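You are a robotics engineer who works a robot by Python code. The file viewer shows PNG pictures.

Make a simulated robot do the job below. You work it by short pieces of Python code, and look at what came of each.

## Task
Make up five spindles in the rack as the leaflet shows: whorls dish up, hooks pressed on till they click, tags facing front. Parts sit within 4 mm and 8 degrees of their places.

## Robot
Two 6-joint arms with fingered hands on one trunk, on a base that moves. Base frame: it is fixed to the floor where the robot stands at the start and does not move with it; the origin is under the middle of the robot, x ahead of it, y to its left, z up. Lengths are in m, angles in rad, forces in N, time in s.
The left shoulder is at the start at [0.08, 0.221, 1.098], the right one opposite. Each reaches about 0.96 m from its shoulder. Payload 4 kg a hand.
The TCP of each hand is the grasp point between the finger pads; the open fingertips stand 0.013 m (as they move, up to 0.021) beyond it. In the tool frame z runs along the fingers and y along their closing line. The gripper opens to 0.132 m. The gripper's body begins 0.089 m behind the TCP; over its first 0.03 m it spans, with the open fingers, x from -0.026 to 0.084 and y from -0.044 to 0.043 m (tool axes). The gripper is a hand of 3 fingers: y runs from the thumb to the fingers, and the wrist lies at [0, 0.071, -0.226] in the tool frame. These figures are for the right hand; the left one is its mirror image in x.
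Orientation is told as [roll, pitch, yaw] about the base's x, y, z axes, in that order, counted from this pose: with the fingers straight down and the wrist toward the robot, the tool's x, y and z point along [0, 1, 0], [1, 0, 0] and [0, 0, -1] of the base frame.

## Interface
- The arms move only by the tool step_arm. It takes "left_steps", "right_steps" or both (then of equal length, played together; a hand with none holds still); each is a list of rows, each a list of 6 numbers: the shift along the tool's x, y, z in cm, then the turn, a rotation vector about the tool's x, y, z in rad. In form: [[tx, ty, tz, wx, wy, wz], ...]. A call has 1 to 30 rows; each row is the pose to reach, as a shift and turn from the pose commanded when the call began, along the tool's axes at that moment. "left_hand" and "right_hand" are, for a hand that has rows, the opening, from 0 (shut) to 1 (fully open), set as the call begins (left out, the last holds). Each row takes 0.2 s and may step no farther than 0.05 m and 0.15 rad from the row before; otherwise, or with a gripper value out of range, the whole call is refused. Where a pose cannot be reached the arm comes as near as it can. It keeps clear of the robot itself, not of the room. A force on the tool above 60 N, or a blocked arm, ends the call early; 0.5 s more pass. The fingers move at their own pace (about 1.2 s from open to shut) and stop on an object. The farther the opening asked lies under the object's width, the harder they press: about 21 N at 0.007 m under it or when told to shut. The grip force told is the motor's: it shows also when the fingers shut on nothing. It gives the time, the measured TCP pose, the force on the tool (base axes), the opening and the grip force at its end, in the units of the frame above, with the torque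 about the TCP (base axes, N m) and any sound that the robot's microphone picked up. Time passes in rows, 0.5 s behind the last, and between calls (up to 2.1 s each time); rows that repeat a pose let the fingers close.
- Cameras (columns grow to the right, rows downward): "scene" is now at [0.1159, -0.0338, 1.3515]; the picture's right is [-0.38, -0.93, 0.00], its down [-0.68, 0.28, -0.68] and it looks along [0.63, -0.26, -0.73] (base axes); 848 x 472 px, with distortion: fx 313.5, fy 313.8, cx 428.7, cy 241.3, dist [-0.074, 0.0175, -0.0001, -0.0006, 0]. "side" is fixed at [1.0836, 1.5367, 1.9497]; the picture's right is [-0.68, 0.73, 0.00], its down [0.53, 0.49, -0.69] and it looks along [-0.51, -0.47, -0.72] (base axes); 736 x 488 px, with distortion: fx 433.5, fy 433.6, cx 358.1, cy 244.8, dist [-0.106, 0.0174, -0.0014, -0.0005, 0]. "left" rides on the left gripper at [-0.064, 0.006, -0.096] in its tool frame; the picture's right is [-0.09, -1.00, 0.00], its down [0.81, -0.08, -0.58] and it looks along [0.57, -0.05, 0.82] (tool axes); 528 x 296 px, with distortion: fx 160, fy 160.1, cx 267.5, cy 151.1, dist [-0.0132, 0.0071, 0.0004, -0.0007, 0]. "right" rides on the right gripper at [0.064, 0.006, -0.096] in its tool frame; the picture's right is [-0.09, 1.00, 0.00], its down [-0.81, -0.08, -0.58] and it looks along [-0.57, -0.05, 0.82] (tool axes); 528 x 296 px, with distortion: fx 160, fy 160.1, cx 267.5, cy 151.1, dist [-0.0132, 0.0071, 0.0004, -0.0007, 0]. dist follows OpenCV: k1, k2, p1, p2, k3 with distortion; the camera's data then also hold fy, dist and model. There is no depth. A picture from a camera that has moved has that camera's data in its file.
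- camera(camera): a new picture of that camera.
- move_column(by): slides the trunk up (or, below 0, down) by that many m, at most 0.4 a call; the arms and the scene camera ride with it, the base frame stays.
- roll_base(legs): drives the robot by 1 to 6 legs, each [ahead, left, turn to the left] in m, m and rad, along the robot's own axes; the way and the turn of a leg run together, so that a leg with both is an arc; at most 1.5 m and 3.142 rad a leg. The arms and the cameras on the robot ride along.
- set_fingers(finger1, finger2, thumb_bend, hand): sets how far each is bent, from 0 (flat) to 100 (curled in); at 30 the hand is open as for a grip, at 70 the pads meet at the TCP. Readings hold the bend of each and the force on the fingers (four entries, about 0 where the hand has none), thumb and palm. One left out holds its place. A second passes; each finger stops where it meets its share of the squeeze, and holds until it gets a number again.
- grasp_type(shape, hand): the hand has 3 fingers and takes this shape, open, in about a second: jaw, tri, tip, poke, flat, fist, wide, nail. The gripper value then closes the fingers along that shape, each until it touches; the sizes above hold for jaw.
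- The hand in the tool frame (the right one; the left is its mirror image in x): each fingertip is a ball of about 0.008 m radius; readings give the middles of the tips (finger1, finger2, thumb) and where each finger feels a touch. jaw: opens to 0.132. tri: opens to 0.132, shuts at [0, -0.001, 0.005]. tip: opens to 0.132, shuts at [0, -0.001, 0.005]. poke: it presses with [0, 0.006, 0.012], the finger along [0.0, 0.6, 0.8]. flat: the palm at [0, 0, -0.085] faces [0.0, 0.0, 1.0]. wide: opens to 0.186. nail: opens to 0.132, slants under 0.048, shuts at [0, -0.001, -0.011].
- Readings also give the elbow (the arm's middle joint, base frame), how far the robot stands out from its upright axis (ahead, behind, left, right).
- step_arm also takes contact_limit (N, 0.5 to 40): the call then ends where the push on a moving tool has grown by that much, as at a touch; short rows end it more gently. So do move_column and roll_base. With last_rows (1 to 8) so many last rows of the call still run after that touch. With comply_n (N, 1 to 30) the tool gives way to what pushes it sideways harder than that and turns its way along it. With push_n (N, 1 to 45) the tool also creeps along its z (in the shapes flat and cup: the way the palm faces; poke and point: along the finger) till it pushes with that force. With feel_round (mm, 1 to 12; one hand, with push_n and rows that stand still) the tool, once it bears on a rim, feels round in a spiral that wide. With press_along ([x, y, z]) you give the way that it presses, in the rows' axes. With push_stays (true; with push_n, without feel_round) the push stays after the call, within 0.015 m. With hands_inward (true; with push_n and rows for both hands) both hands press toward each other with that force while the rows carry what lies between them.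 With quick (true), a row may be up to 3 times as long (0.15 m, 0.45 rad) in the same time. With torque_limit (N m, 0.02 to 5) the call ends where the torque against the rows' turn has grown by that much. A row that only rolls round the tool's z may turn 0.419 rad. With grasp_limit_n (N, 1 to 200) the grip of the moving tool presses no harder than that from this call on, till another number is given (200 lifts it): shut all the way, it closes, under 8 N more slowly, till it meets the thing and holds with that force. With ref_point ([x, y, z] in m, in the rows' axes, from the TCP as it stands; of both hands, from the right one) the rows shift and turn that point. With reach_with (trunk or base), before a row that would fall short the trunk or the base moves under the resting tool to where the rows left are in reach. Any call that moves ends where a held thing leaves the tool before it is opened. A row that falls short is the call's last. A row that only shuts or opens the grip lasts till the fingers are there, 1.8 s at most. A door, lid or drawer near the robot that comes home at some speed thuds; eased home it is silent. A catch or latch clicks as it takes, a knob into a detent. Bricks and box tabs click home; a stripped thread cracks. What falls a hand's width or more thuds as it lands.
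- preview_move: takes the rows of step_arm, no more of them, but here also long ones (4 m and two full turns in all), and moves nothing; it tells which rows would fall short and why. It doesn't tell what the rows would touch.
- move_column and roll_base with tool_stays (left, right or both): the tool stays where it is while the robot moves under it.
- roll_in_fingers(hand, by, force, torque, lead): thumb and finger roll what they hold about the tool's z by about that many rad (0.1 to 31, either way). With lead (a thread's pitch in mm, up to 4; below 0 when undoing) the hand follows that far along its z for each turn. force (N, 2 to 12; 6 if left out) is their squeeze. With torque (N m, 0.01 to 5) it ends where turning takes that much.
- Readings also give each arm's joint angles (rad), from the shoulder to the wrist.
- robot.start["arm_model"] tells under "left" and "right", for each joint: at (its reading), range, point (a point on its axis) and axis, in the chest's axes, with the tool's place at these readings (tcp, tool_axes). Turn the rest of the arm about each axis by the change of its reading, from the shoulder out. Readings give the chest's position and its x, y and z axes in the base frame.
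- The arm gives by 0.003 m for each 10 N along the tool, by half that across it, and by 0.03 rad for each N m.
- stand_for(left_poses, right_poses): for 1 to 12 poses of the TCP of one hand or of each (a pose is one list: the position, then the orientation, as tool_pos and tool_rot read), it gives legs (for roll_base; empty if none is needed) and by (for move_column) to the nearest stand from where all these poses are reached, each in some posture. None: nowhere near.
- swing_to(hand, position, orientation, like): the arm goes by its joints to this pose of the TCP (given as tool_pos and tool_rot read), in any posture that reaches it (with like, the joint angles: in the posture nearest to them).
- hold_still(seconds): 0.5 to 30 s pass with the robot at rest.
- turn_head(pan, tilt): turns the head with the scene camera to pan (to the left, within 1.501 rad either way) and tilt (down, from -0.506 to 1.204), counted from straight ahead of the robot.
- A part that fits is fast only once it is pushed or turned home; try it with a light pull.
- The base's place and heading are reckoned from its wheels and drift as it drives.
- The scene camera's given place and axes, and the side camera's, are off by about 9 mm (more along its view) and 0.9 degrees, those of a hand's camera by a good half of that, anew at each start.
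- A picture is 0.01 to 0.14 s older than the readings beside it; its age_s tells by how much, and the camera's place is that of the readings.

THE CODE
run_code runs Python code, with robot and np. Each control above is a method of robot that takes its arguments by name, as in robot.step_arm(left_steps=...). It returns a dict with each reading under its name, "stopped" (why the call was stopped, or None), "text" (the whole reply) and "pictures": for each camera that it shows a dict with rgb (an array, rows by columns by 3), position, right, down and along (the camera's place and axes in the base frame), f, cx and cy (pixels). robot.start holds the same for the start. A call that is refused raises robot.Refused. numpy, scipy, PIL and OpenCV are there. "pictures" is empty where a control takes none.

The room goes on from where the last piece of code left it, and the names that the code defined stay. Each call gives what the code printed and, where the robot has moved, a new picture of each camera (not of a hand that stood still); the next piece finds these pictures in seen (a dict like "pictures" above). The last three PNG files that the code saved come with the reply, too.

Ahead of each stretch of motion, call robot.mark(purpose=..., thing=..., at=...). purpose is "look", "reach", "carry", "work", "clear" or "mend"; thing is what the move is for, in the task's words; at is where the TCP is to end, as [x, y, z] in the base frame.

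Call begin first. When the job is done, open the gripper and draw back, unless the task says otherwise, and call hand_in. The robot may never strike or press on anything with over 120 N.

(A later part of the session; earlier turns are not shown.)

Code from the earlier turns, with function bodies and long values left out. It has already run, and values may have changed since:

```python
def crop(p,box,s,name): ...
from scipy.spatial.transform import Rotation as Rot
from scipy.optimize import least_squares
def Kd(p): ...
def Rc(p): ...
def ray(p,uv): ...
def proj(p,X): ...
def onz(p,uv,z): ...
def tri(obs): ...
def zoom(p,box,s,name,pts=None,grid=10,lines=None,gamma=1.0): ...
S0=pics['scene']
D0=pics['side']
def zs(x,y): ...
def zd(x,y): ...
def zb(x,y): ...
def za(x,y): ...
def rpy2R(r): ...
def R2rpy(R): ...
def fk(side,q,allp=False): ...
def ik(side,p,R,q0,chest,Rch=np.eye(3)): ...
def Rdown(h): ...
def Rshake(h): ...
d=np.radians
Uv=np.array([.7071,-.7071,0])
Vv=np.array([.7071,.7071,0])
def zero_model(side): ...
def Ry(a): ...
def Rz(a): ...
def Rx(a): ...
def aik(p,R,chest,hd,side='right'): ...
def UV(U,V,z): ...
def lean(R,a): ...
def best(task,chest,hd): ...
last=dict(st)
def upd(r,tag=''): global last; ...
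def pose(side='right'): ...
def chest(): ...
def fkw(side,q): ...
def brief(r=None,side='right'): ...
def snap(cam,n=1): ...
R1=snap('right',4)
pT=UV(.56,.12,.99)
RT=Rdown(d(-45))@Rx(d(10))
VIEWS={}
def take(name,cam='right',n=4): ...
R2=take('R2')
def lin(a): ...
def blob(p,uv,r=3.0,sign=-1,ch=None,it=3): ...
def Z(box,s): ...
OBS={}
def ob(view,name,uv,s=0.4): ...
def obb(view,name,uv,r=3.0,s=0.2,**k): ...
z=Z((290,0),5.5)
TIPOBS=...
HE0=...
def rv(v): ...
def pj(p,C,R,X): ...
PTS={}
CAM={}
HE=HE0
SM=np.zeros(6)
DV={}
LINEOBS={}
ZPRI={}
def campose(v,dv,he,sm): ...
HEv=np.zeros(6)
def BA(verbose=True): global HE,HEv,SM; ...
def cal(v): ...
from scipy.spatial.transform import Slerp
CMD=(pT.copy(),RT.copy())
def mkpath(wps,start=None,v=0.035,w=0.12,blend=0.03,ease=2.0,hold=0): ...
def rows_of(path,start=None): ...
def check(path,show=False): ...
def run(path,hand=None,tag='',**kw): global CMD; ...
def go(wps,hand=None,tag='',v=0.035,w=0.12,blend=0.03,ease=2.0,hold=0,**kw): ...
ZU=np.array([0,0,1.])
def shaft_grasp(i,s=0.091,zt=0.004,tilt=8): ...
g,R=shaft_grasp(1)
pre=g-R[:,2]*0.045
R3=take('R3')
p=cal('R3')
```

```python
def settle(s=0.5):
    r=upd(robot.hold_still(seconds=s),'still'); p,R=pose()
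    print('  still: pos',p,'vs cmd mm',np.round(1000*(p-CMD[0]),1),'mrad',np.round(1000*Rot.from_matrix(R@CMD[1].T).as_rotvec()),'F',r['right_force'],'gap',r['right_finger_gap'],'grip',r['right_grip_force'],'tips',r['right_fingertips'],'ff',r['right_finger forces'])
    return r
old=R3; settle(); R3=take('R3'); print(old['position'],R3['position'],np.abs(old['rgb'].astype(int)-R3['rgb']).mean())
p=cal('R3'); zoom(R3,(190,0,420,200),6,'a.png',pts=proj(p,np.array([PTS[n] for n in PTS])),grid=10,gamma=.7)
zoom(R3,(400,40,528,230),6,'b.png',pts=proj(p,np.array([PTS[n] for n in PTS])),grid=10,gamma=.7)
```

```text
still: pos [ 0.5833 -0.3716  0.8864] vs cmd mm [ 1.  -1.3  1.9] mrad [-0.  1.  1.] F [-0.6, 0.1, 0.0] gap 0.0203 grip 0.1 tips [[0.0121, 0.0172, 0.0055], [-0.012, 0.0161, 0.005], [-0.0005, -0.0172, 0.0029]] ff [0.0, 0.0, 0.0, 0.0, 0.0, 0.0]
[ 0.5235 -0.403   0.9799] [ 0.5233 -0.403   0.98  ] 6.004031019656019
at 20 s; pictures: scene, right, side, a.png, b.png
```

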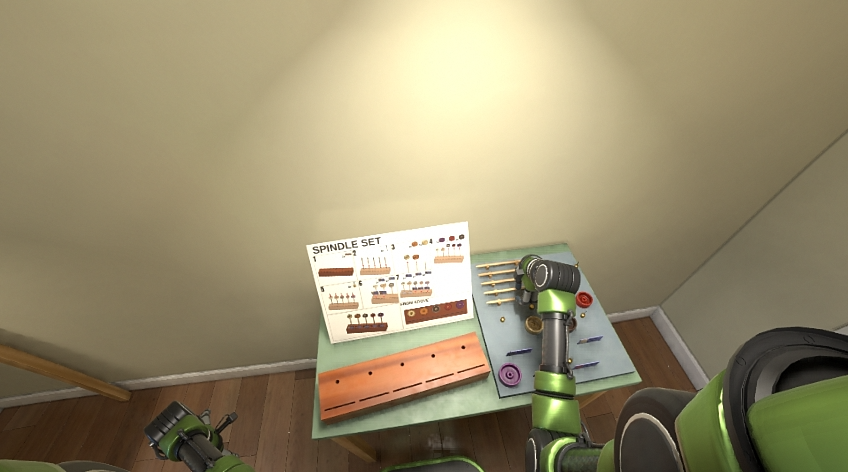

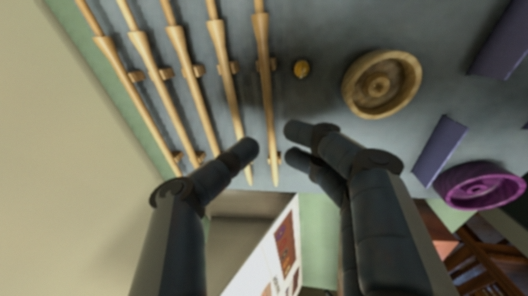

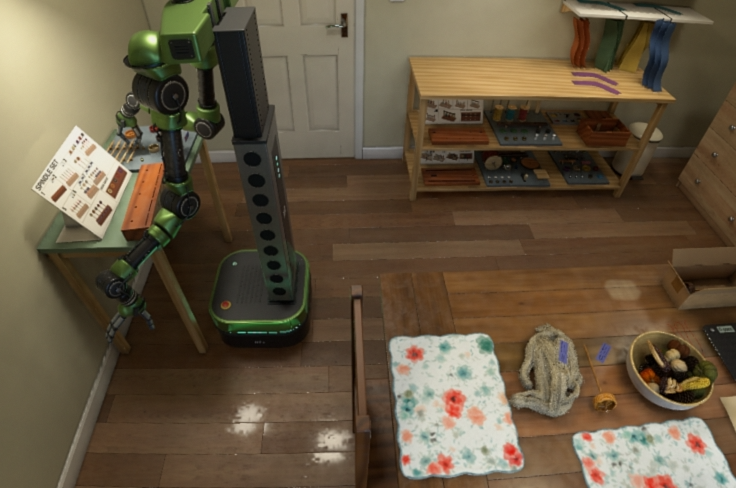

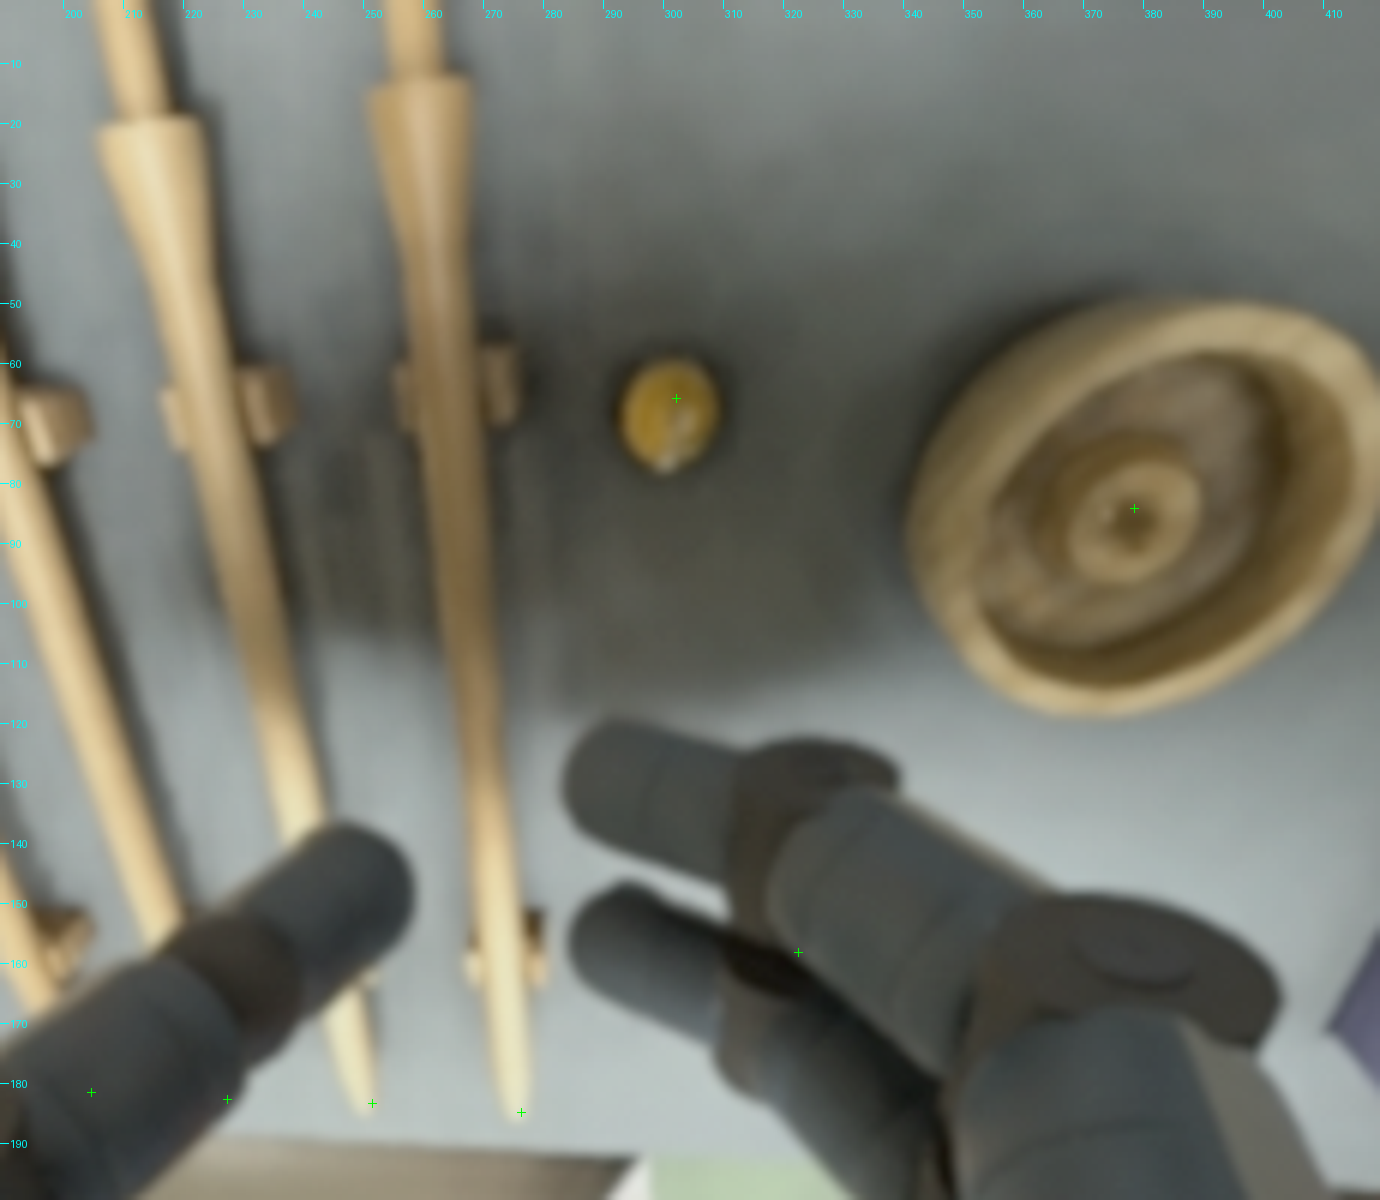

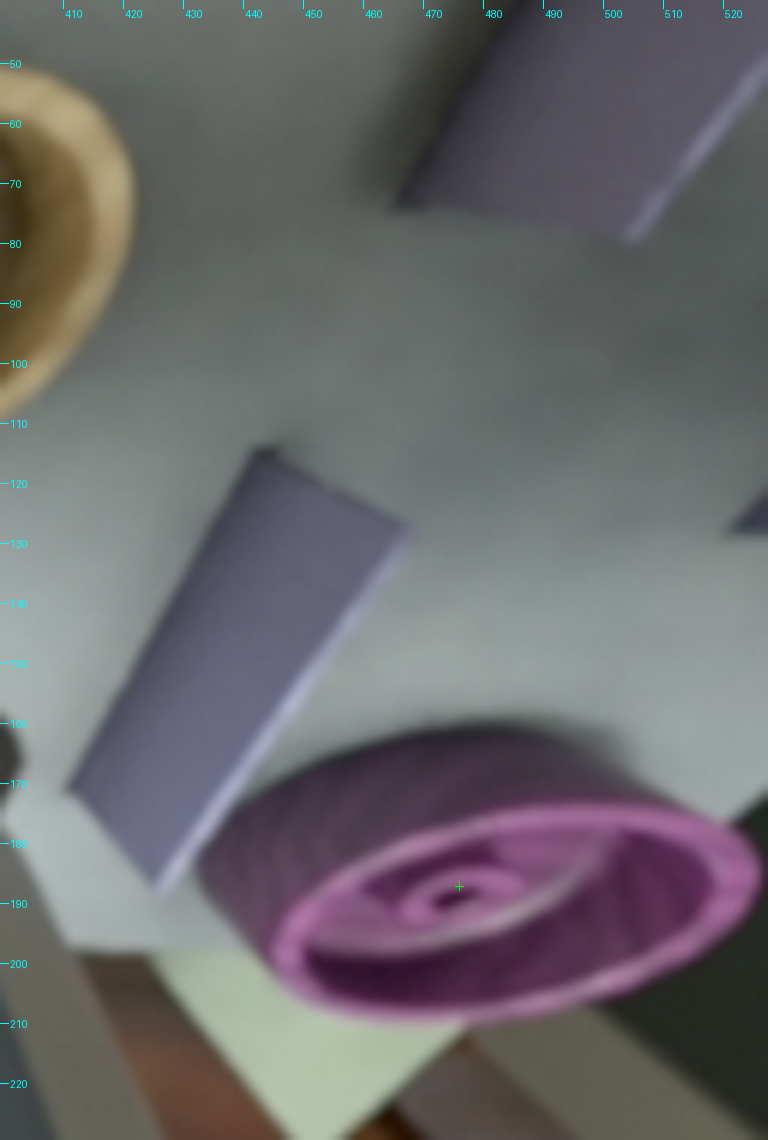

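```python
z=Z((190,0),6)
ob('R3','k2',z(670,414),.5); ob('R3','wM',z(1133,520),.4); ob('R3','s1b',z(517,1122),.6); ob('R3','s2b',z(366,1115),.6)
z=Z((400,40),6); ob('R3','wP',z(458,897),.6)
# collar shoulder centres
z=Z((190,0),6); ob('R3','s1c',z(420,82),.6); ob('R3','s2c',z(150,122),.6)
z=Z((100,0),4); ob('R3','s3c',z(295,104),.7); ob('R3','s4c',z(146,126),.7)
z=Z((100,0),7)
for i,q in enumerate([(722,408),(582,425),(452,441),(325,456),(203,470)]): ob('R2','s%dc'%(i+1),z(*q),.6)
z=Z((480,175),7)
for i,q in enumerate([(664,366),(623,296),(582,229),(541,165),(507,107)]): ob('S1','s%dc'%(i+1),z(*q),.6)
for v in ('R1','R2','R3'): VIEWS[v]['sig']=[.001]*3+[.0015]*3
for v in ('R2','R3'):
    t,R=VIEWS[v]['tool']; print(v,'cam-derived TCP minus reading',1000*(VIEWS[v]['position']-R@HE0[0]-t))
BA(2)
p=cal('R3')
for i in (1,2):
    L=np.linspace(PTS['s%db'%i],PTS['s%dt'%i],40)
zoom(R3,(190,0,330,200),6,'a.png',lines=[proj(p,np.linspace(PTS['s%db'%i],PTS['s%dt'%i],40)) for i in (1,2,3)],pts=pj(R2,HE[0],HE[1],np.array(last['right_fingertips'])),gamma=.7)
```

```text
R2 cam-derived TCP minus reading [1.1484 0.5753 0.1008]
R3 cam-derived TCP minus reading [-0.1904  1.383  -1.8127]
cost 27.42219509762137 363 HE [-0.8188 -1.3721  2.672   3.0286  3.0017  0.7964] sd [0.6312 0.7535 0.7794 2.3101 2.2672 4.228 ]
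SM [  2.4586  -1.6351 -11.2086  -3.5556 -14.2515  -4.3525]
D0 [-8.1  7.4  5.6  2.   0.2 11.2] rms 0.22 []
R1 [ 0.3 -0.4  0.2 -0.3 -0.3  0.1] rms 0.13 []
R2 [ 0.6  0.2  0.5 -0.5 -0.3  0.1] rms 0.22 []
R3 [-0.9  0.1 -0.9  0.2  0.1 -0.5] rms 0.15 []
S0 [ 5.8 -2.9 -0.2 -1.1 -0.6 12.6] rms 0.18 []
S1 [-0.1  0.1  1.   0.9 -0.2  0.2] rms 0.25 []
S2 [-0.3  0.1 -0.2  0.7  0.   0.3] rms 0.17 []
h1 [0.8201 0.1172 0.8635] UV [0.497  0.6628] sd [2.3 2.7 1.5]
h2 [0.7714 0.0519 0.8635] UV [0.5088 0.5821] sd [2.  2.3 1.5]
h3 [ 0.7226 -0.0135  0.8635] UV [0.5205 0.5014] sd [1.7 1.9 1.5]
h4 [ 0.6739 -0.0788  0.8635] UV [0.5322 0.4208] sd [1.4 1.6 1.5]
h5 [ 0.6251 -0.1441  0.8635] UV [0.5439 0.3401] sd [1.2 1.2 1.5]
k1 [ 0.5863 -0.297   0.8258] UV [0.6245 0.2046] sd [1.  1.  1.6]
k2 [ 0.5366 -0.3856  0.8259] UV [0.6521 0.1068] sd [1.  0.9 1.5]
k3 [ 0.3804 -0.2972  0.8262] UV [0.4791 0.0588] sd [0.9 0.9 1.6]
k4 [ 0.4013 -0.4515  0.8259] UV [ 0.603  -0.0355] sd [1.2 1.5 1.6]
rBL [0.8743 0.134  0.8636] UV [0.5234 0.713 ] sd [2.6 3.  1.5]
rBR [ 0.6236 -0.1998  0.8635] UV [0.5822 0.2997] sd [1.2 1.3 1.5]
rFL [0.7864 0.1989 0.8636] UV [0.4154 0.6967] sd [2.6 2.9 1.5]
rFR [ 0.5369 -0.1353  0.8635] UV [0.4753 0.284 ] sd [1.1 1.2 1.5]
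s1b [ 0.6511 -0.3096  0.837 ] UV [0.6793 0.2415] sd [1.3 1.2 1.5]
s1c [ 0.531  -0.433   0.8372] UV [0.6816 0.0693] sd [1.1 1.  1.6]
s1t [ 0.5138 -0.4505  0.8372] UV [0.6818 0.0448] sd [1.3 1.2 1.6]
s2b [ 0.6746 -0.3334  0.8371] UV [0.7127 0.2413] sd [1.5 1.2 1.5]
s2c [ 0.5548 -0.4561  0.8372] UV [0.7148 0.0698] sd [1.3 1.1 1.6]
s2t [ 0.538  -0.4741  0.8372] UV [0.7157 0.0452] sd [1.4 1.3 1.6]
s3b [ 0.6994 -0.3566  0.8371] UV [0.7467 0.2424] sd [1.7 1.4 1.6]
s3c [ 0.5786 -0.4793  0.8373] UV [0.7481 0.0702] sd [1.5 1.3 1.6]
s3t [ 0.563  -0.4974  0.8372] UV [0.7498 0.0464] sd [1.5 1.4 1.6]
s4b [ 0.7233 -0.3805  0.837 ] UV [0.7805 0.2424] sd [1.8 1.6 1.6]
s4c [ 0.6027 -0.5026  0.8373] UV [0.7815 0.0708] sd [1.6 1.4 1.6]
s4t [ 0.5866 -0.521   0.8372] UV [0.7831 0.0464] sd [1.6 1.5 1.6]
s5b [ 0.7472 -0.4038  0.8371] UV [0.8139 0.2428] sd [2.  1.9 1.6]
s5c [ 0.6267 -0.5263  0.8373] UV [0.8153 0.071 ] sd [2.  1.7 1.6]
s5t [ 0.6106 -0.5441  0.8372] UV [0.8165 0.047 ] sd [1.8 1.6 1.6]
wM [ 0.5046 -0.3323  0.835 ] UV [0.5918 0.1218] sd [0.8 0.7 1.4]
wP [ 0.4933 -0.1668  0.8352] UV [0.4667 0.2309] sd [0.9 0.9 1.5]
wW [ 0.4319 -0.3943  0.8346] UV [0.5842 0.0266] sd [0.9 1.  1.7]
at 20 s; pictures: a.png
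```

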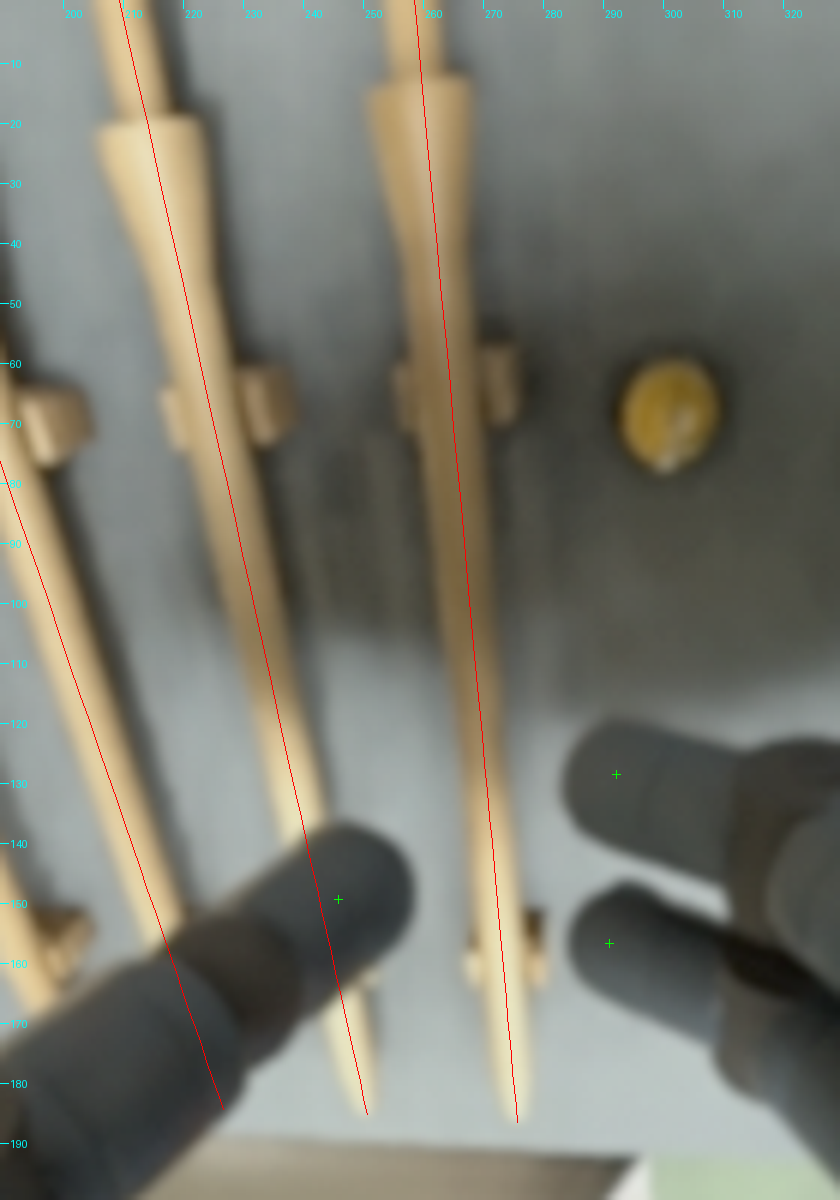

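```python
g,R=shaft_grasp(1); print(g)
go([(g,R)],tag='down s1',v=0.015)
go([(g,R)],hand=0,tag='grip s1',ease=0.1)
settle()
R4=take('R4'); p=cal('R4')
zoom(R4,(190,0,340,260),4.5,'a.png',lines=[proj(p,np.linspace(PTS['s%db'%i],PTS['s%dt'%i],40)) for i in (1,2)],pts=pj(R2,HE[0],HE[1],np.array(last['right_fingertips'])),gamma=.7)
print(last['text'])
```

```text
[ 0.5872 -0.3744  0.8411]
[down s1] t 21.4 stop None | pos [ 0.585  -0.3748  0.8414] err mm [-2.2 -0.4  0.3] mrad [-0.  1. -0.] F [0.4, 0.1, -0.1] T [-0.02, -0.03, 0.0] gap 0.0184 grip 0.0
    ["right joints allow a turn about the tool's z of: [0.0, -1.745]"]
[grip s1] t 22.9 stop None | pos [ 0.5877 -0.3743  0.8416] err mm [0.5 0.1 0.5] mrad [-0.  1. -0.] F [-0.1, 0.4, 0.3] T [-0.01, 0.02, -0.01] gap 0.0034 grip 21.3
    ["right joints allow a turn about the tool's z of: [0.0, -1.745]"]
  still: pos [ 0.5877 -0.3743  0.8415] vs cmd mm [0.5 0.1 0.4] mrad [-0.  1. -0.] F [-0.1, 0.2, -0.2] gap 0.0034 grip 21.2 tips [[0.0119, 0.0083, 0.0046], [-0.0127, 0.0089, 0.0055], [0.0002, -0.0086, 0.0026]] ff [9.6, 9.3, 0.0, 0.0, 19.0, 0.1]
clock: 23.4
left_tool_pos: [1.0467, 0.4244, 0.6787]
left_tool_rot: [0.038, -0.428, -0.097]
left_force: [-0.9, 0.0, 0.4]
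left_mean force: [0.01, -0.21, 0.22]
left_wrist_torque: [0.0, -0.01, -0.01]
left_finger_gap: 0.132
left_grip_force: 0.1
left_shape: jaw
left_bend: [30.0, 30.0, 30.0]
left_finger forces: [0.1, 0.0, 0.0, 0.0, 0.0, 0.1]
left_fingertips: [[-0.0118, 0.0742, 0.0048], [0.0121, 0.0742, 0.005], [0.0003, -0.0748, 0.0041]]
left_joint angles: [0.949, 0.054, 0.0, 1.302, -0.098, -1.607, -0.241]
left_elbow: [0.6965, 0.362, 1.0276]
right_tool_pos: [0.5877, -0.3743, 0.8415]
right_tool_rot: [0.001, 0.139, 2.37]
right_force: [-0.1, 0.2, -0.2]
right_mean force: [-0.1, -0.03, 0.27]
right_wrist_torque: [0.01, -0.03, -0.03]
right_finger_gap: 0.0034
right_grip_force: 21.2
right_shape: jaw
right_bend: [70.0, 70.0, 68.0]
right_finger forces: [9.6, 9.3, 0.0, 0.0, 19.0, 0.1]
right_fingertips: [[0.0119, 0.0083, 0.0046], [-0.0127, 0.0089, 0.0055], [0.0002, -0.0086, 0.0026]]
right_touch: [[0.011, 0.0021, 0.0076], [-0.0121, 0.0048, 0.0066], [-0.0004, -0.0042, 0.0048]]
right_joint angles: [0.293, 0.021, 0.0, 1.758, 0.269, -0.977, 2.787]
right_elbow: [0.3474, -0.0009, 1.0235]
trunk travel left (down, up): [-0.65, 0.19]
robot x, y, heading: [0.422, 0.251, -0.773]
stands out: [0.606, 0.29, 0.625, 0.421]
chest position: [0.4265, 0.2493, 1.3971]
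chest axes: [[0.7132, -0.701, -0.0016], [0.701, 0.7132, -0.0004], [0.0014, -0.0008, 1.0]]
head pan, tilt: [-0.152, 0.85]
at 23 s; pictures: scene, right, side, a.png
```

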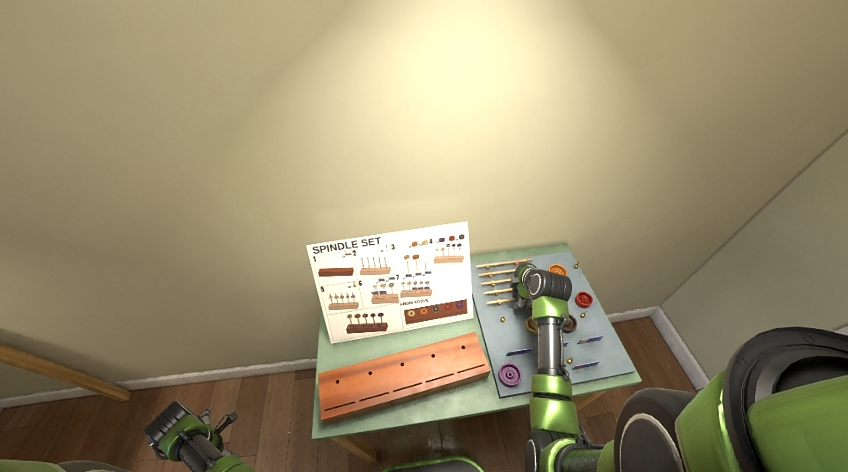

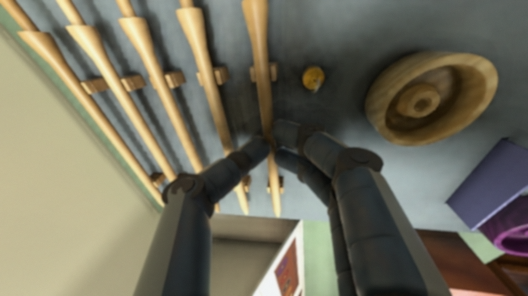

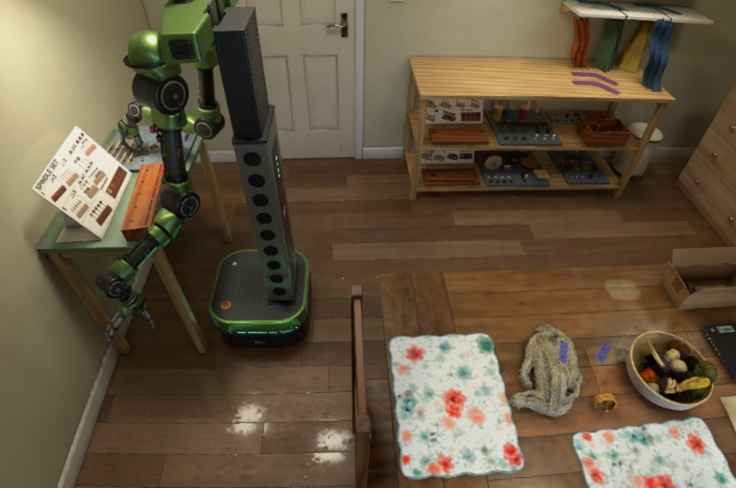

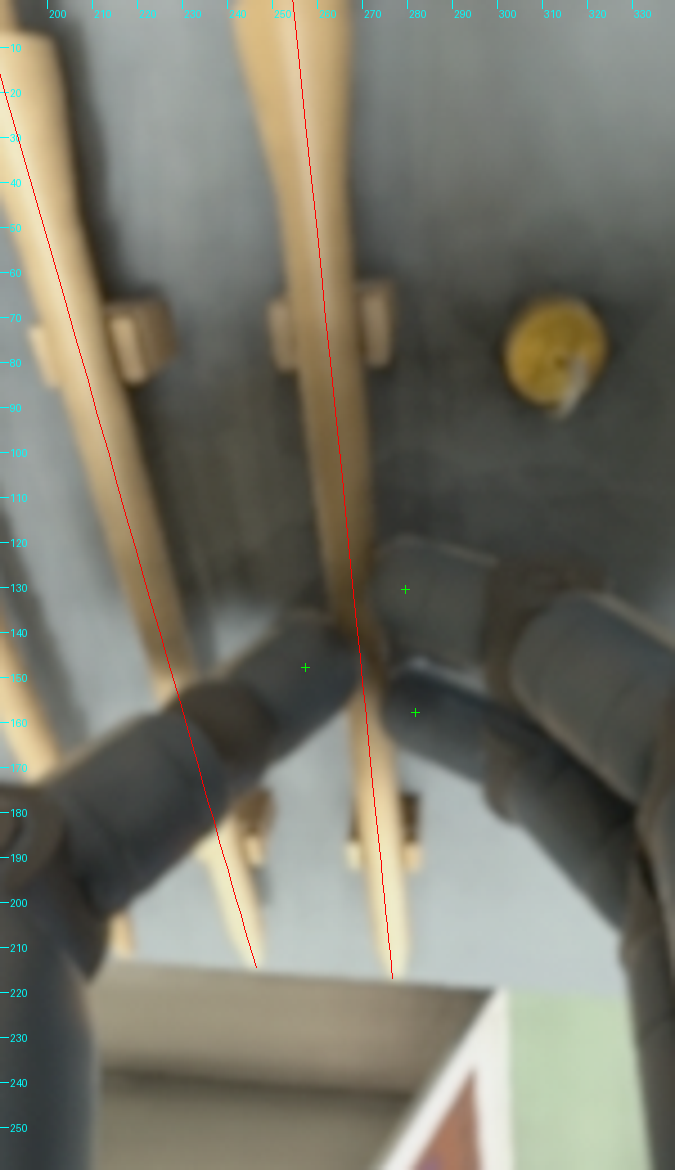

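```python
def fuse(name,cmd=True):
    p=VIEWS[name]; t,R=p['tool']; tc=p['position']-R@HE0[0]; Rcam=Rc(p)@HE0[1].T
    if cmd: 
        p['tool']=((3*CMD[0]+t+tc)/5, Rot.from_matrix([CMD[1],R,Rcam]).mean().as_matrix()); p['sig']=[.0006]*3+[.0012]*3
    else:
        p['tool']=((t+tc)/2, Rot.from_matrix([R,Rcam]).mean().as_matrix()); p['sig']=[.001]*3+[.0015]*3
    p['read']=(t,R); p['cmd']=CMD; p['camtcp']=tc
fuse('R4')
VIEWS['R3']['tool']=(VIEWS['R3']['tool'][0]+np.array([-1.0*.6-.04,1.3*.6+.28,-1.9*.6-.36])/1000,VIEWS['R3']['tool'][1]); VIEWS['R3']['sig']=[.0006]*3+[.0012]*3
VIEWS['R2']['tool']=(VIEWS['R2']['tool'][0]+np.array([-.8*.6+.23,.2*.6+.11,.6*.6+.02])/1000,VIEWS['R2']['tool'][1]); VIEWS['R2']['sig']=[.0006]*3+[.0012]*3
zoom(R4,(235,100,315,230),9,'a.png',gamma=.5)
p=cal('R4');zoom(R4,(0,0,528,240),2.8,'b.png',gamma=.7,pts=proj(p,np.array([PTS[n] for n in PTS])),grid=20)
```

```text
at 23 s; pictures: a.png, b.png
```

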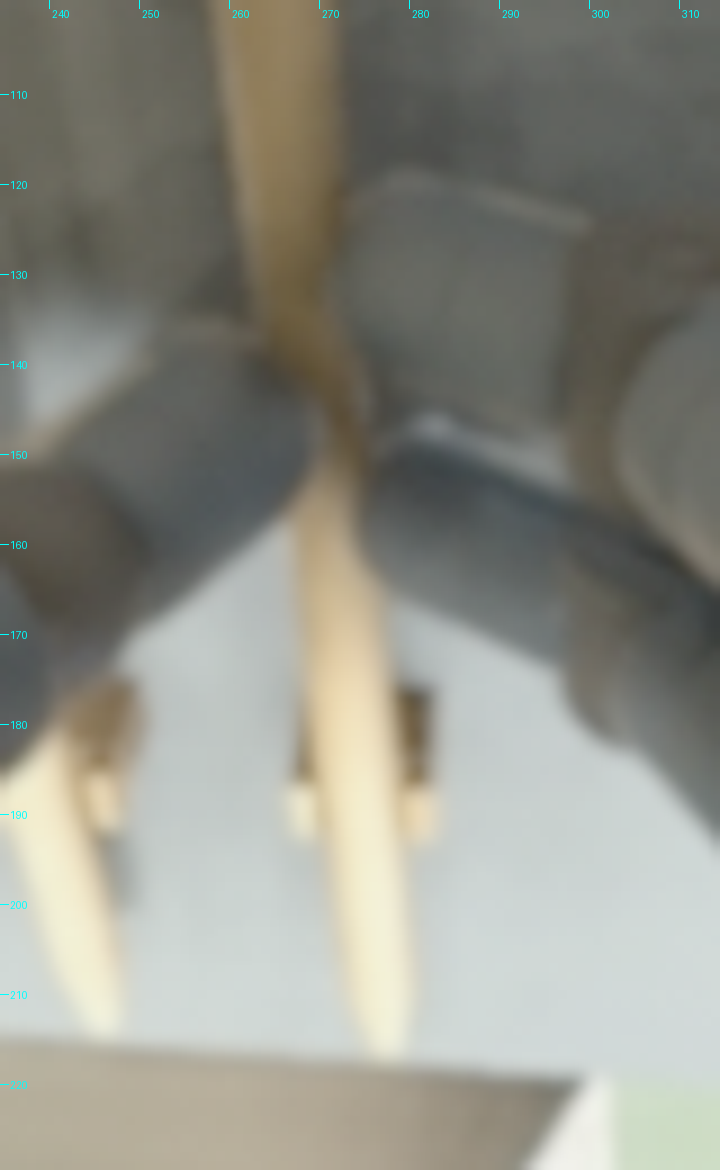

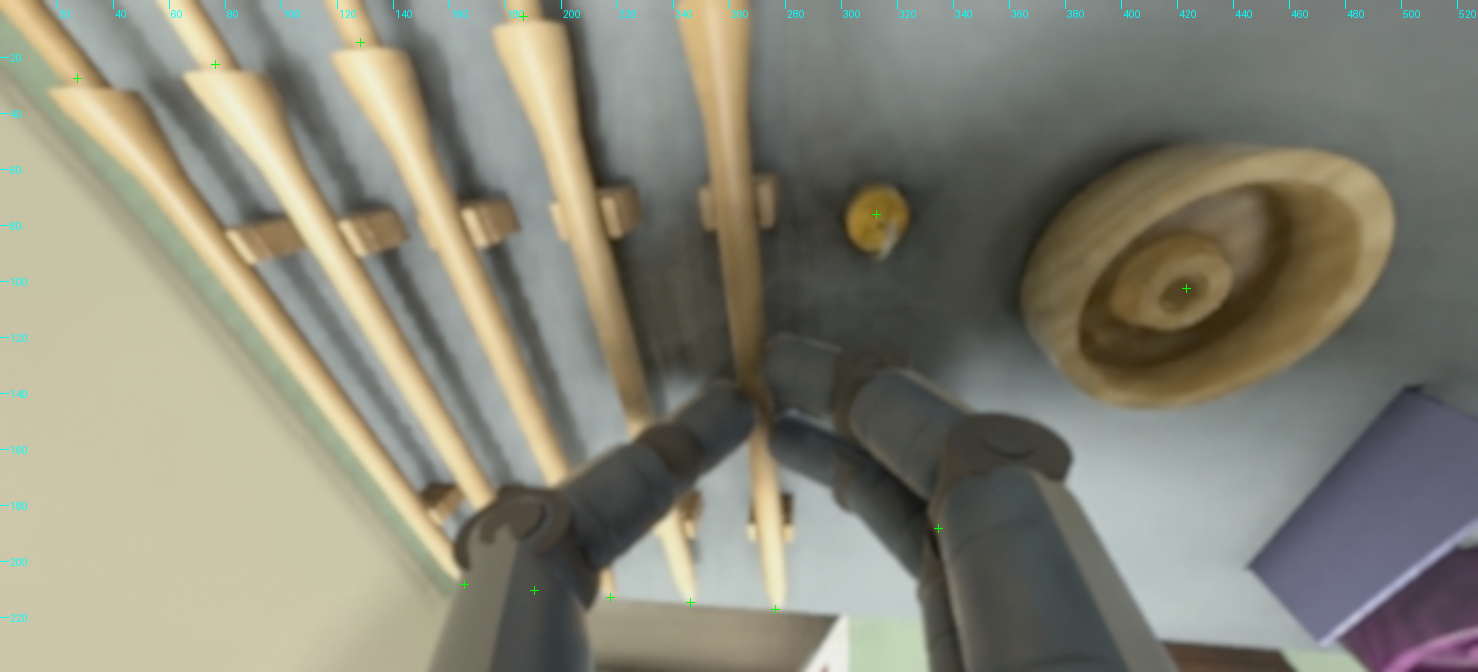

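```python
z=Z((0,0),2.8)
for n,q in [('s2c',(530,25)),('s3c',(369,51)),('s4c',(226,74)),('s5c',(95,91))]: ob('R4',n,z(*q),.8)
ob('R4','k2',z(877,219),.6); ob('R4','wM',z(1182,292),.5); ob('R4','s2b',(246.2,214.8),.6); ob('R4','s1b',(277,217.3),.6)
z=Z((100,0),4); ob('R3','s5c',(104,37.5),1.2)
BA(2)
t,R=VIEWS['R4']['tool']; t=t+DV['R4'][:3]
for n in ('s1b','s1t'): print(n,R.T@(PTS[n]-t))
```

```text
cost 31.060295753415986 387 HE [-0.7516 -1.8964  2.579   2.9809  2.2713 -2.8636] sd [0.5988 0.681  0.7565 2.0875 1.9986 3.6601]
SM [  2.8554  -0.7344 -13.5107  -3.9621 -16.9104  -7.1661]
D0 [-11.9  12.8   5.8   2.    1.5  14.5] rms 0.23 []
R1 [ 0.1 -0.1  0.1 -0.1 -0.1  0.2] rms 0.13 []
R2 [ 0.5  0.4 -0.2 -0.  -0.2  0.4] rms 0.23 []
R3 [-0.1 -0.3  0.  -0.1 -0.1 -0.4] rms 0.54 []
R4 [-0.4 -0.1  0.  -0.   0.2 -0.1] rms 0.14 []
S0 [ 6.1 -3.8 -0.3 -0.9 -0.7 12.6] rms 0.19 []
S1 [-0.2  0.1  0.8  1.  -0.1  0.3] rms 0.26 []
S2 [-0.3  0.2  0.2  0.5  0.1  0.4] rms 0.17 []
h1 [0.8194 0.1201 0.863 ] UV [0.4944 0.6643] sd [1.9 2.1 1.2]
h2 [0.7707 0.0544 0.8629] UV [0.5065 0.5835] sd [1.7 1.8 1.2]
h3 [ 0.7221 -0.0113  0.8629] UV [0.5186 0.5026] sd [1.4 1.5 1.1]
h4 [ 0.6735 -0.077   0.8629] UV [0.5307 0.4218] sd [1.1 1.2 1.1]
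h5 [ 0.6249 -0.1426  0.8629] UV [0.5427 0.341 ] sd [0.9 1.  1.1]
k1 [ 0.5865 -0.2961  0.825 ] UV [0.6241 0.2054] sd [0.8 0.8 1.2]
k2 [ 0.537  -0.3851  0.8251] UV [0.6521 0.1074] sd [0.7 0.6 1.1]
k3 [ 0.3801 -0.2972  0.8254] UV [0.4789 0.0586] sd [0.7 0.8 1.2]
k4 [ 0.4017 -0.4518  0.8251] UV [ 0.6034 -0.0354] sd [1.1 1.4 1.2]
rBL [0.8736 0.1372 0.863 ] UV [0.5207 0.7148] sd [2.3 2.4 1.2]
rBR [ 0.6235 -0.1985  0.8629] UV [0.5812 0.3006] sd [1.  1.1 1.2]
rFL [0.7853 0.202  0.863 ] UV [0.4125 0.6981] sd [2.3 2.4 1.2]
rFR [ 0.5364 -0.1342  0.8629] UV [0.4742 0.2844] sd [1.  1.1 1.2]
s1b [ 0.6516 -0.3085  0.8362] UV [0.6789 0.2427] sd [1.  0.9 1.1]
s1c [ 0.5316 -0.4327  0.8363] UV [0.6819 0.0699] sd [0.8 0.8 1.2]
s1t [ 0.5145 -0.4503  0.8364] UV [0.6822 0.0454] sd [1.  0.9 1.2]
s2b [ 0.6755 -0.3324  0.8363] UV [0.7127 0.2426] sd [1.1 0.9 1.1]
s2c [ 0.5555 -0.4557  0.8364] UV [0.7151 0.0706] sd [0.9 0.8 1.2]
s2t [ 0.5389 -0.4739  0.8364] UV [0.7161 0.046 ] sd [1.1 1.  1.2]
s3b [ 0.7002 -0.3554  0.8362] UV [0.7464 0.2438] sd [1.3 1.2 1.2]
s3c [ 0.5796 -0.479   0.8364] UV [0.7485 0.0712] sd [1.  0.9 1.2]
s3t [ 0.564  -0.4971  0.8363] UV [0.7504 0.0473] sd [1.2 1.1 1.2]
s4b [ 0.7243 -0.3793  0.8362] UV [0.7803 0.244 ] sd [1.4 1.3 1.2]
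s4c [ 0.604  -0.5021  0.8364] UV [0.7821 0.072 ] sd [1.2 1.1 1.2]
s4t [ 0.5877 -0.5207  0.8363] UV [0.7837 0.0474] sd [1.3 1.1 1.2]
s5b [ 0.7483 -0.4025  0.8363] UV [0.8138 0.2445] sd [1.6 1.7 1.2]
s5c [ 0.6281 -0.5249  0.8365] UV [0.8153 0.073 ] sd [1.4 1.2 1.2]
s5t [ 0.6119 -0.5437  0.8363] UV [0.8172 0.0482] sd [1.4 1.2 1.2]
wM [ 0.5048 -0.3319  0.8341] UV [0.5916 0.1223] sd [0.5 0.6 1. ]
wP [ 0.4928 -0.1659  0.8344] UV [0.4658 0.2312] sd [0.7 0.7 1.1]
wW [ 0.4321 -0.3943  0.8338] UV [0.5844 0.0268] sd [0.7 0.9 1.4]
s1b [-0.0921  0.0005  0.0049]
s1t [ 0.1052 -0.0002  0.0049]
at 23 s; pictures: none, as the robot has not moved
```

```python
hole=PTS['h1']
robot.mark(purpose='carry',thing='first shaft to the left hole of the rack',at=(hole+[0,0,0.05]).tolist())
g,R=CMD
go([(g+[0,0,.022],R)],tag='lift s1',v=0.015)
print(last.get('right_touch'),last['right_fingertips'],last['right_finger forces'])
R5=take('R5');fuse('R5')
zoom(R5,(235,0,315,230),5,'a.png',gamma=.6)
```

```text
[lift s1] t 24.4 stop None | pos [ 0.5889 -0.374   0.8632] err mm [1.7 0.4 0.1] mrad [-0.  1. -0.] F [-0.2, -0.8, 0.1] T [-0.03, -0.05, 0.05] gap 0.0034 grip 21.1
    ["right joints allow a turn about the tool's z of: [0.0, -1.745]"]
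[[0.0111, 0.0023, 0.0065], [-0.0116, 0.0035, 0.0075], [-0.0004, -0.0044, 0.0052]] [[0.0119, 0.0083, 0.0046], [-0.0127, 0.0089, 0.0055], [0.0002, -0.0086, 0.0026]] [8.6, 8.7, 0.1, 0.0, 17.5, 0.0]
at 24 s; pictures: scene, right, side, a.png
```

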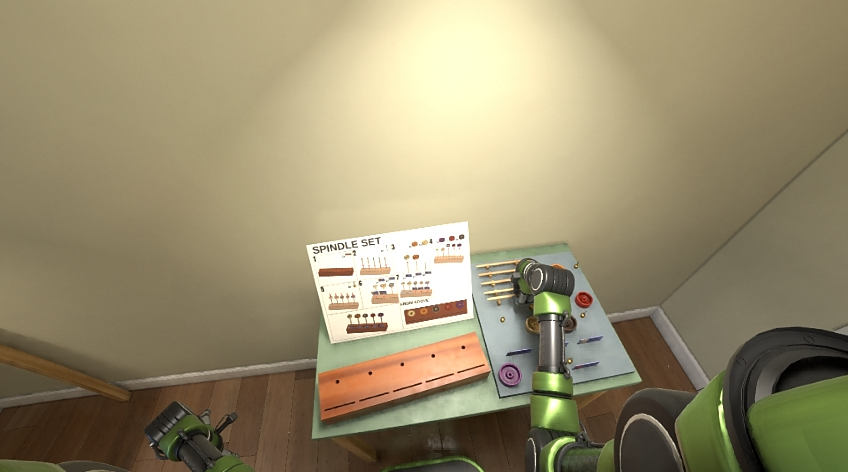

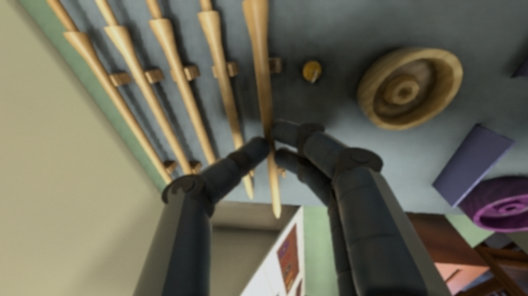

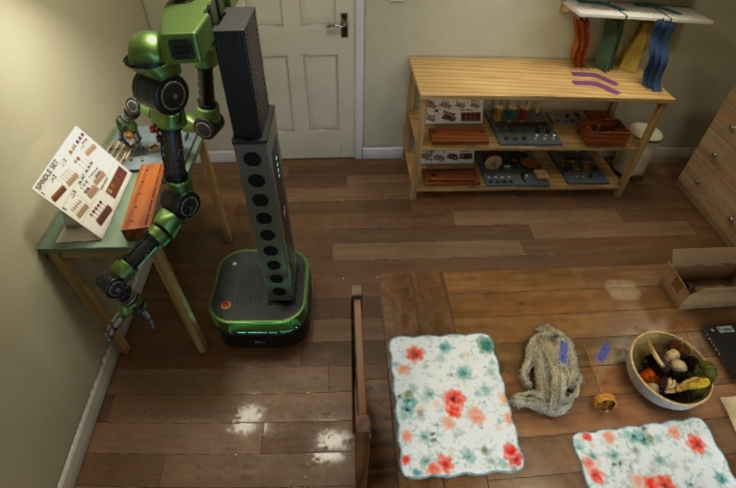

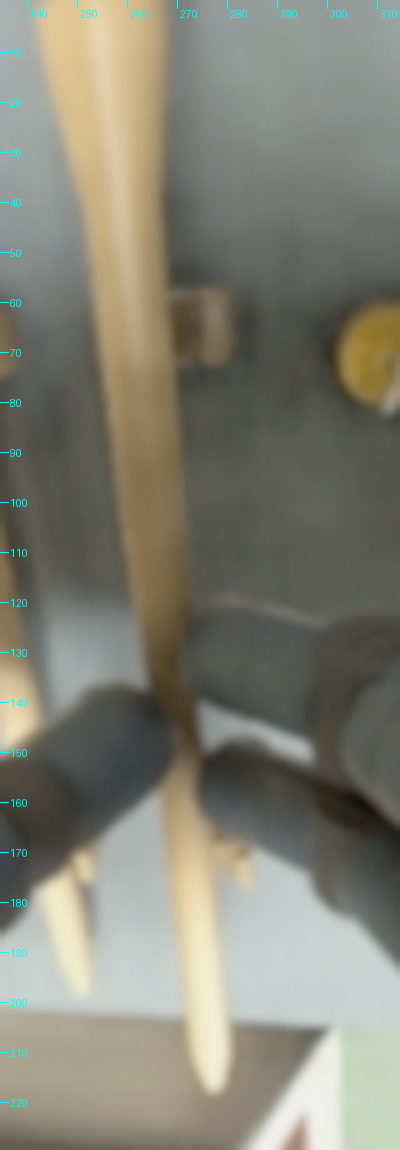

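```python
def slerp(Ra,Rb,t): return Ra@rv(t*Rot.from_matrix(Ra.T@Rb).as_rotvec())
TIP=np.array([-0.092,0.0005,0.0052])
def shaft_path(k,head,above=0.025,start=None):
    p0,Ra=start or CMD
    Rb=Rshake(d(head)); pb=PTS['h%d'%k]+[0,0,above]-Rb@TIP
    w1=p0.copy(); w1[2]=0.90; w1-=Uv*0.015
    mid=UV(0.53,0.22,1.0)
    return [(w1,slerp(Ra,Rb,0.05)),(mid,slerp(Ra,Rb,0.6 if k<4 else 0.8)),(pb+[0,0,.02],Rb),(pb,Rb)]
path=mkpath(shaft_path(1,-12),blend=0.06); check(path,True)
for p,R in path: 
    b=p+R@TIP; t=p+R@(TIP+[.197,0,0]); print(np.round([b@Uv,b@Vv,b[2]],3),np.round([t@Uv,t@Vv,t[2]],3))
```

```text
[0.677 0.15  0.871] [ 0.3   0.02  0.    1.84  0.27 -1.04  2.78] E [0.25 0.25 1.02] W [0.57 0.15 1.08]
[0.667 0.151 0.894] [ 0.31 -0.03  0.    1.94  0.31 -1.06  2.71] E [0.23 0.25 1.02] W [0.55 0.15 1.1 ]
[0.655 0.156 0.908] [ 0.32 -0.1   0.    2.03  0.38 -1.02  2.59] E [0.21 0.26 1.02] W [0.52 0.16 1.1 ]
[0.642 0.162 0.917] [ 0.33 -0.17  0.    2.09  0.46 -0.97  2.45] E [0.18 0.27 1.02] W [0.5  0.16 1.1 ]
[0.63  0.168 0.926] [ 0.35 -0.24  0.    2.15  0.57 -0.93  2.29] E [0.16 0.28 1.02] W [0.47 0.16 1.1 ]
[0.618 0.175 0.935] [ 0.37 -0.31  0.    2.19  0.69 -0.9   2.11] E [0.13 0.29 1.03] W [0.45 0.17 1.1 ]
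[0.606 0.181 0.944] [ 0.4  -0.37  0.    2.23  0.83 -0.89  1.91] E [0.11 0.3  1.03] W [0.42 0.17 1.09]
[0.594 0.187 0.953] [ 0.45 -0.43  0.    2.26  0.98 -0.91  1.7 ] E [0.09 0.31 1.04] W [0.4  0.17 1.09]
[0.582 0.193 0.962] [ 0.5  -0.48  0.    2.28  1.13 -0.96  1.49] E [0.08 0.32 1.05] W [0.38 0.16 1.09]
[0.57  0.2   0.971] [ 0.56 -0.53  0.    2.29  1.26 -1.04  1.29] E [0.07 0.34 1.05] W [0.36 0.16 1.08]
[0.558 0.206 0.98 ] [ 0.63 -0.56  0.    2.29  1.37 -1.15  1.12] E [0.07 0.36 1.06] W [0.35 0.16 1.08]
[0.546 0.213 0.988] [ 0.7  -0.59  0.    2.29  1.45 -1.27  0.98] E [0.07 0.37 1.06] W [0.33 0.15 1.07]
[0.536 0.227 0.995] [ 0.73 -0.62  0.    2.29  1.5  -1.35  0.85] E [0.06 0.38 1.07] W [0.32 0.16 1.07]
[0.529 0.249 0.999] [ 0.7  -0.66  0.    2.29  1.54 -1.37  0.74] E [0.05 0.38 1.08] W [0.32 0.17 1.06]
[0.525 0.278 1.   ] [ 0.59 -0.7   0.    2.29  1.56 -1.31  0.64] E [0.03 0.37 1.09] W [0.31 0.19 1.05]
[0.522 0.312 1.   ] [ 0.41 -0.74  0.    2.28  1.59 -1.18  0.53] E [-0.    0.35  1.09] W [0.31 0.21 1.05]
[0.519 0.346 1.   ] [ 0.2  -0.76  0.    2.27  1.63 -1.01  0.43] E [-0.02  0.3   1.1 ] W [0.31 0.24 1.04]
[0.516 0.379 1.   ] [-0.04 -0.76  0.    2.25  1.68 -0.83  0.32] E [-0.03  0.25  1.1 ] W [0.31 0.26 1.03]
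[0.512 0.413 1.   ] [-0.26 -0.74  0.    2.23  1.74 -0.66  0.22] E [-0.01  0.2   1.09] W [0.31 0.29 1.03]
[0.509 0.447 1.   ] [-0.46 -0.71  0.    2.2   1.79 -0.51  0.12] E [0.01 0.16 1.09] W [0.31 0.31 1.02]
[0.506 0.481 1.   ] [-0.61 -0.66  0.    2.17  1.83 -0.4   0.03] E [0.04 0.14 1.08] W [0.32 0.34 1.02]
[0.503 0.514 1.   ] [-0.74 -0.61  0.    2.13  1.83 -0.33 -0.03] E [0.07 0.13 1.07] W [0.32 0.37 1.01]
[0.5   0.548 1.   ] [-0.83 -0.55  0.    2.09  1.8  -0.28 -0.04] E [0.1  0.14 1.06] W [0.32 0.39 1.01]
[0.497 0.582 1.   ] [-0.9  -0.48  0.    2.04  1.72 -0.25 -0.02] E [0.12 0.15 1.05] W [0.33 0.42 1.01]
[0.494 0.616 1.   ] [-0.96 -0.42  0.    1.99  1.62 -0.24  0.03] E [0.14 0.16 1.04] W [0.33 0.44 1.  ]
[0.491 0.649 1.   ] [-1.   -0.35  0.    1.94  1.51 -0.25  0.08] E [0.16 0.18 1.03] W [0.34 0.47 1.  ]
[0.49  0.662 0.988] [-1.01 -0.32  0.    1.88  1.61 -0.25 -0.04] E [0.16 0.19 1.03] W [0.34 0.48 0.99]
[0.49  0.662 0.98 ] [-1.01 -0.32  0.    1.86  1.7  -0.25 -0.13] E [0.16 0.19 1.03] W [0.34 0.48 0.98]
rows 28 margin 0.22 max joint step 0.23
[0.674 0.242 0.865] [0.68  0.045 0.867]
[0.66  0.242 0.884] [0.676 0.046 0.893]
[0.642 0.246 0.893] [0.671 0.052 0.913]
[0.625 0.25  0.897] [0.666 0.06  0.928]
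[0.608 0.254 0.9  ] [0.66  0.069 0.944]
[0.591 0.257 0.904] [0.654 0.079 0.96 ]
[0.576 0.26  0.907] [0.646 0.089 0.976]
[0.561 0.262 0.909] [0.638 0.1   0.993]
[0.547 0.263 0.912] [0.629 0.112 1.009]
[0.534 0.264 0.916] [0.619 0.124 1.025]
[0.521 0.265 0.919] [0.608 0.137 1.042]
[0.51  0.267 0.922] [0.596 0.151 1.057]
[0.502 0.275 0.924] [0.585 0.171 1.069]
[0.496 0.292 0.924] [0.577 0.199 1.078]
[0.494 0.318 0.923] [0.57  0.233 1.083]
[0.492 0.348 0.92 ] [0.565 0.272 1.087]
[0.491 0.378 0.918] [0.56 0.31 1.09]
[0.491 0.408 0.916] [0.554 0.348 1.093]
[0.491 0.438 0.914] [0.548 0.386 1.095]
[0.49  0.468 0.912] [0.542 0.424 1.098]
[0.491 0.499 0.911] [0.535 0.462 1.1  ]
[0.491 0.529 0.91 ] [0.528 0.5   1.101]
[0.491 0.56  0.909] [0.521 0.538 1.103]
[0.492 0.591 0.908] [0.513 0.576 1.104]
[0.493 0.622 0.908] [0.505 0.613 1.104]
[0.494 0.653 0.908] [0.497 0.65  1.105]
[0.494 0.664 0.896] [0.494 0.664 1.093]
[0.494 0.664 0.888] [0.494 0.664 1.085]
at 24 s; pictures: none, as the robot has not moved
```

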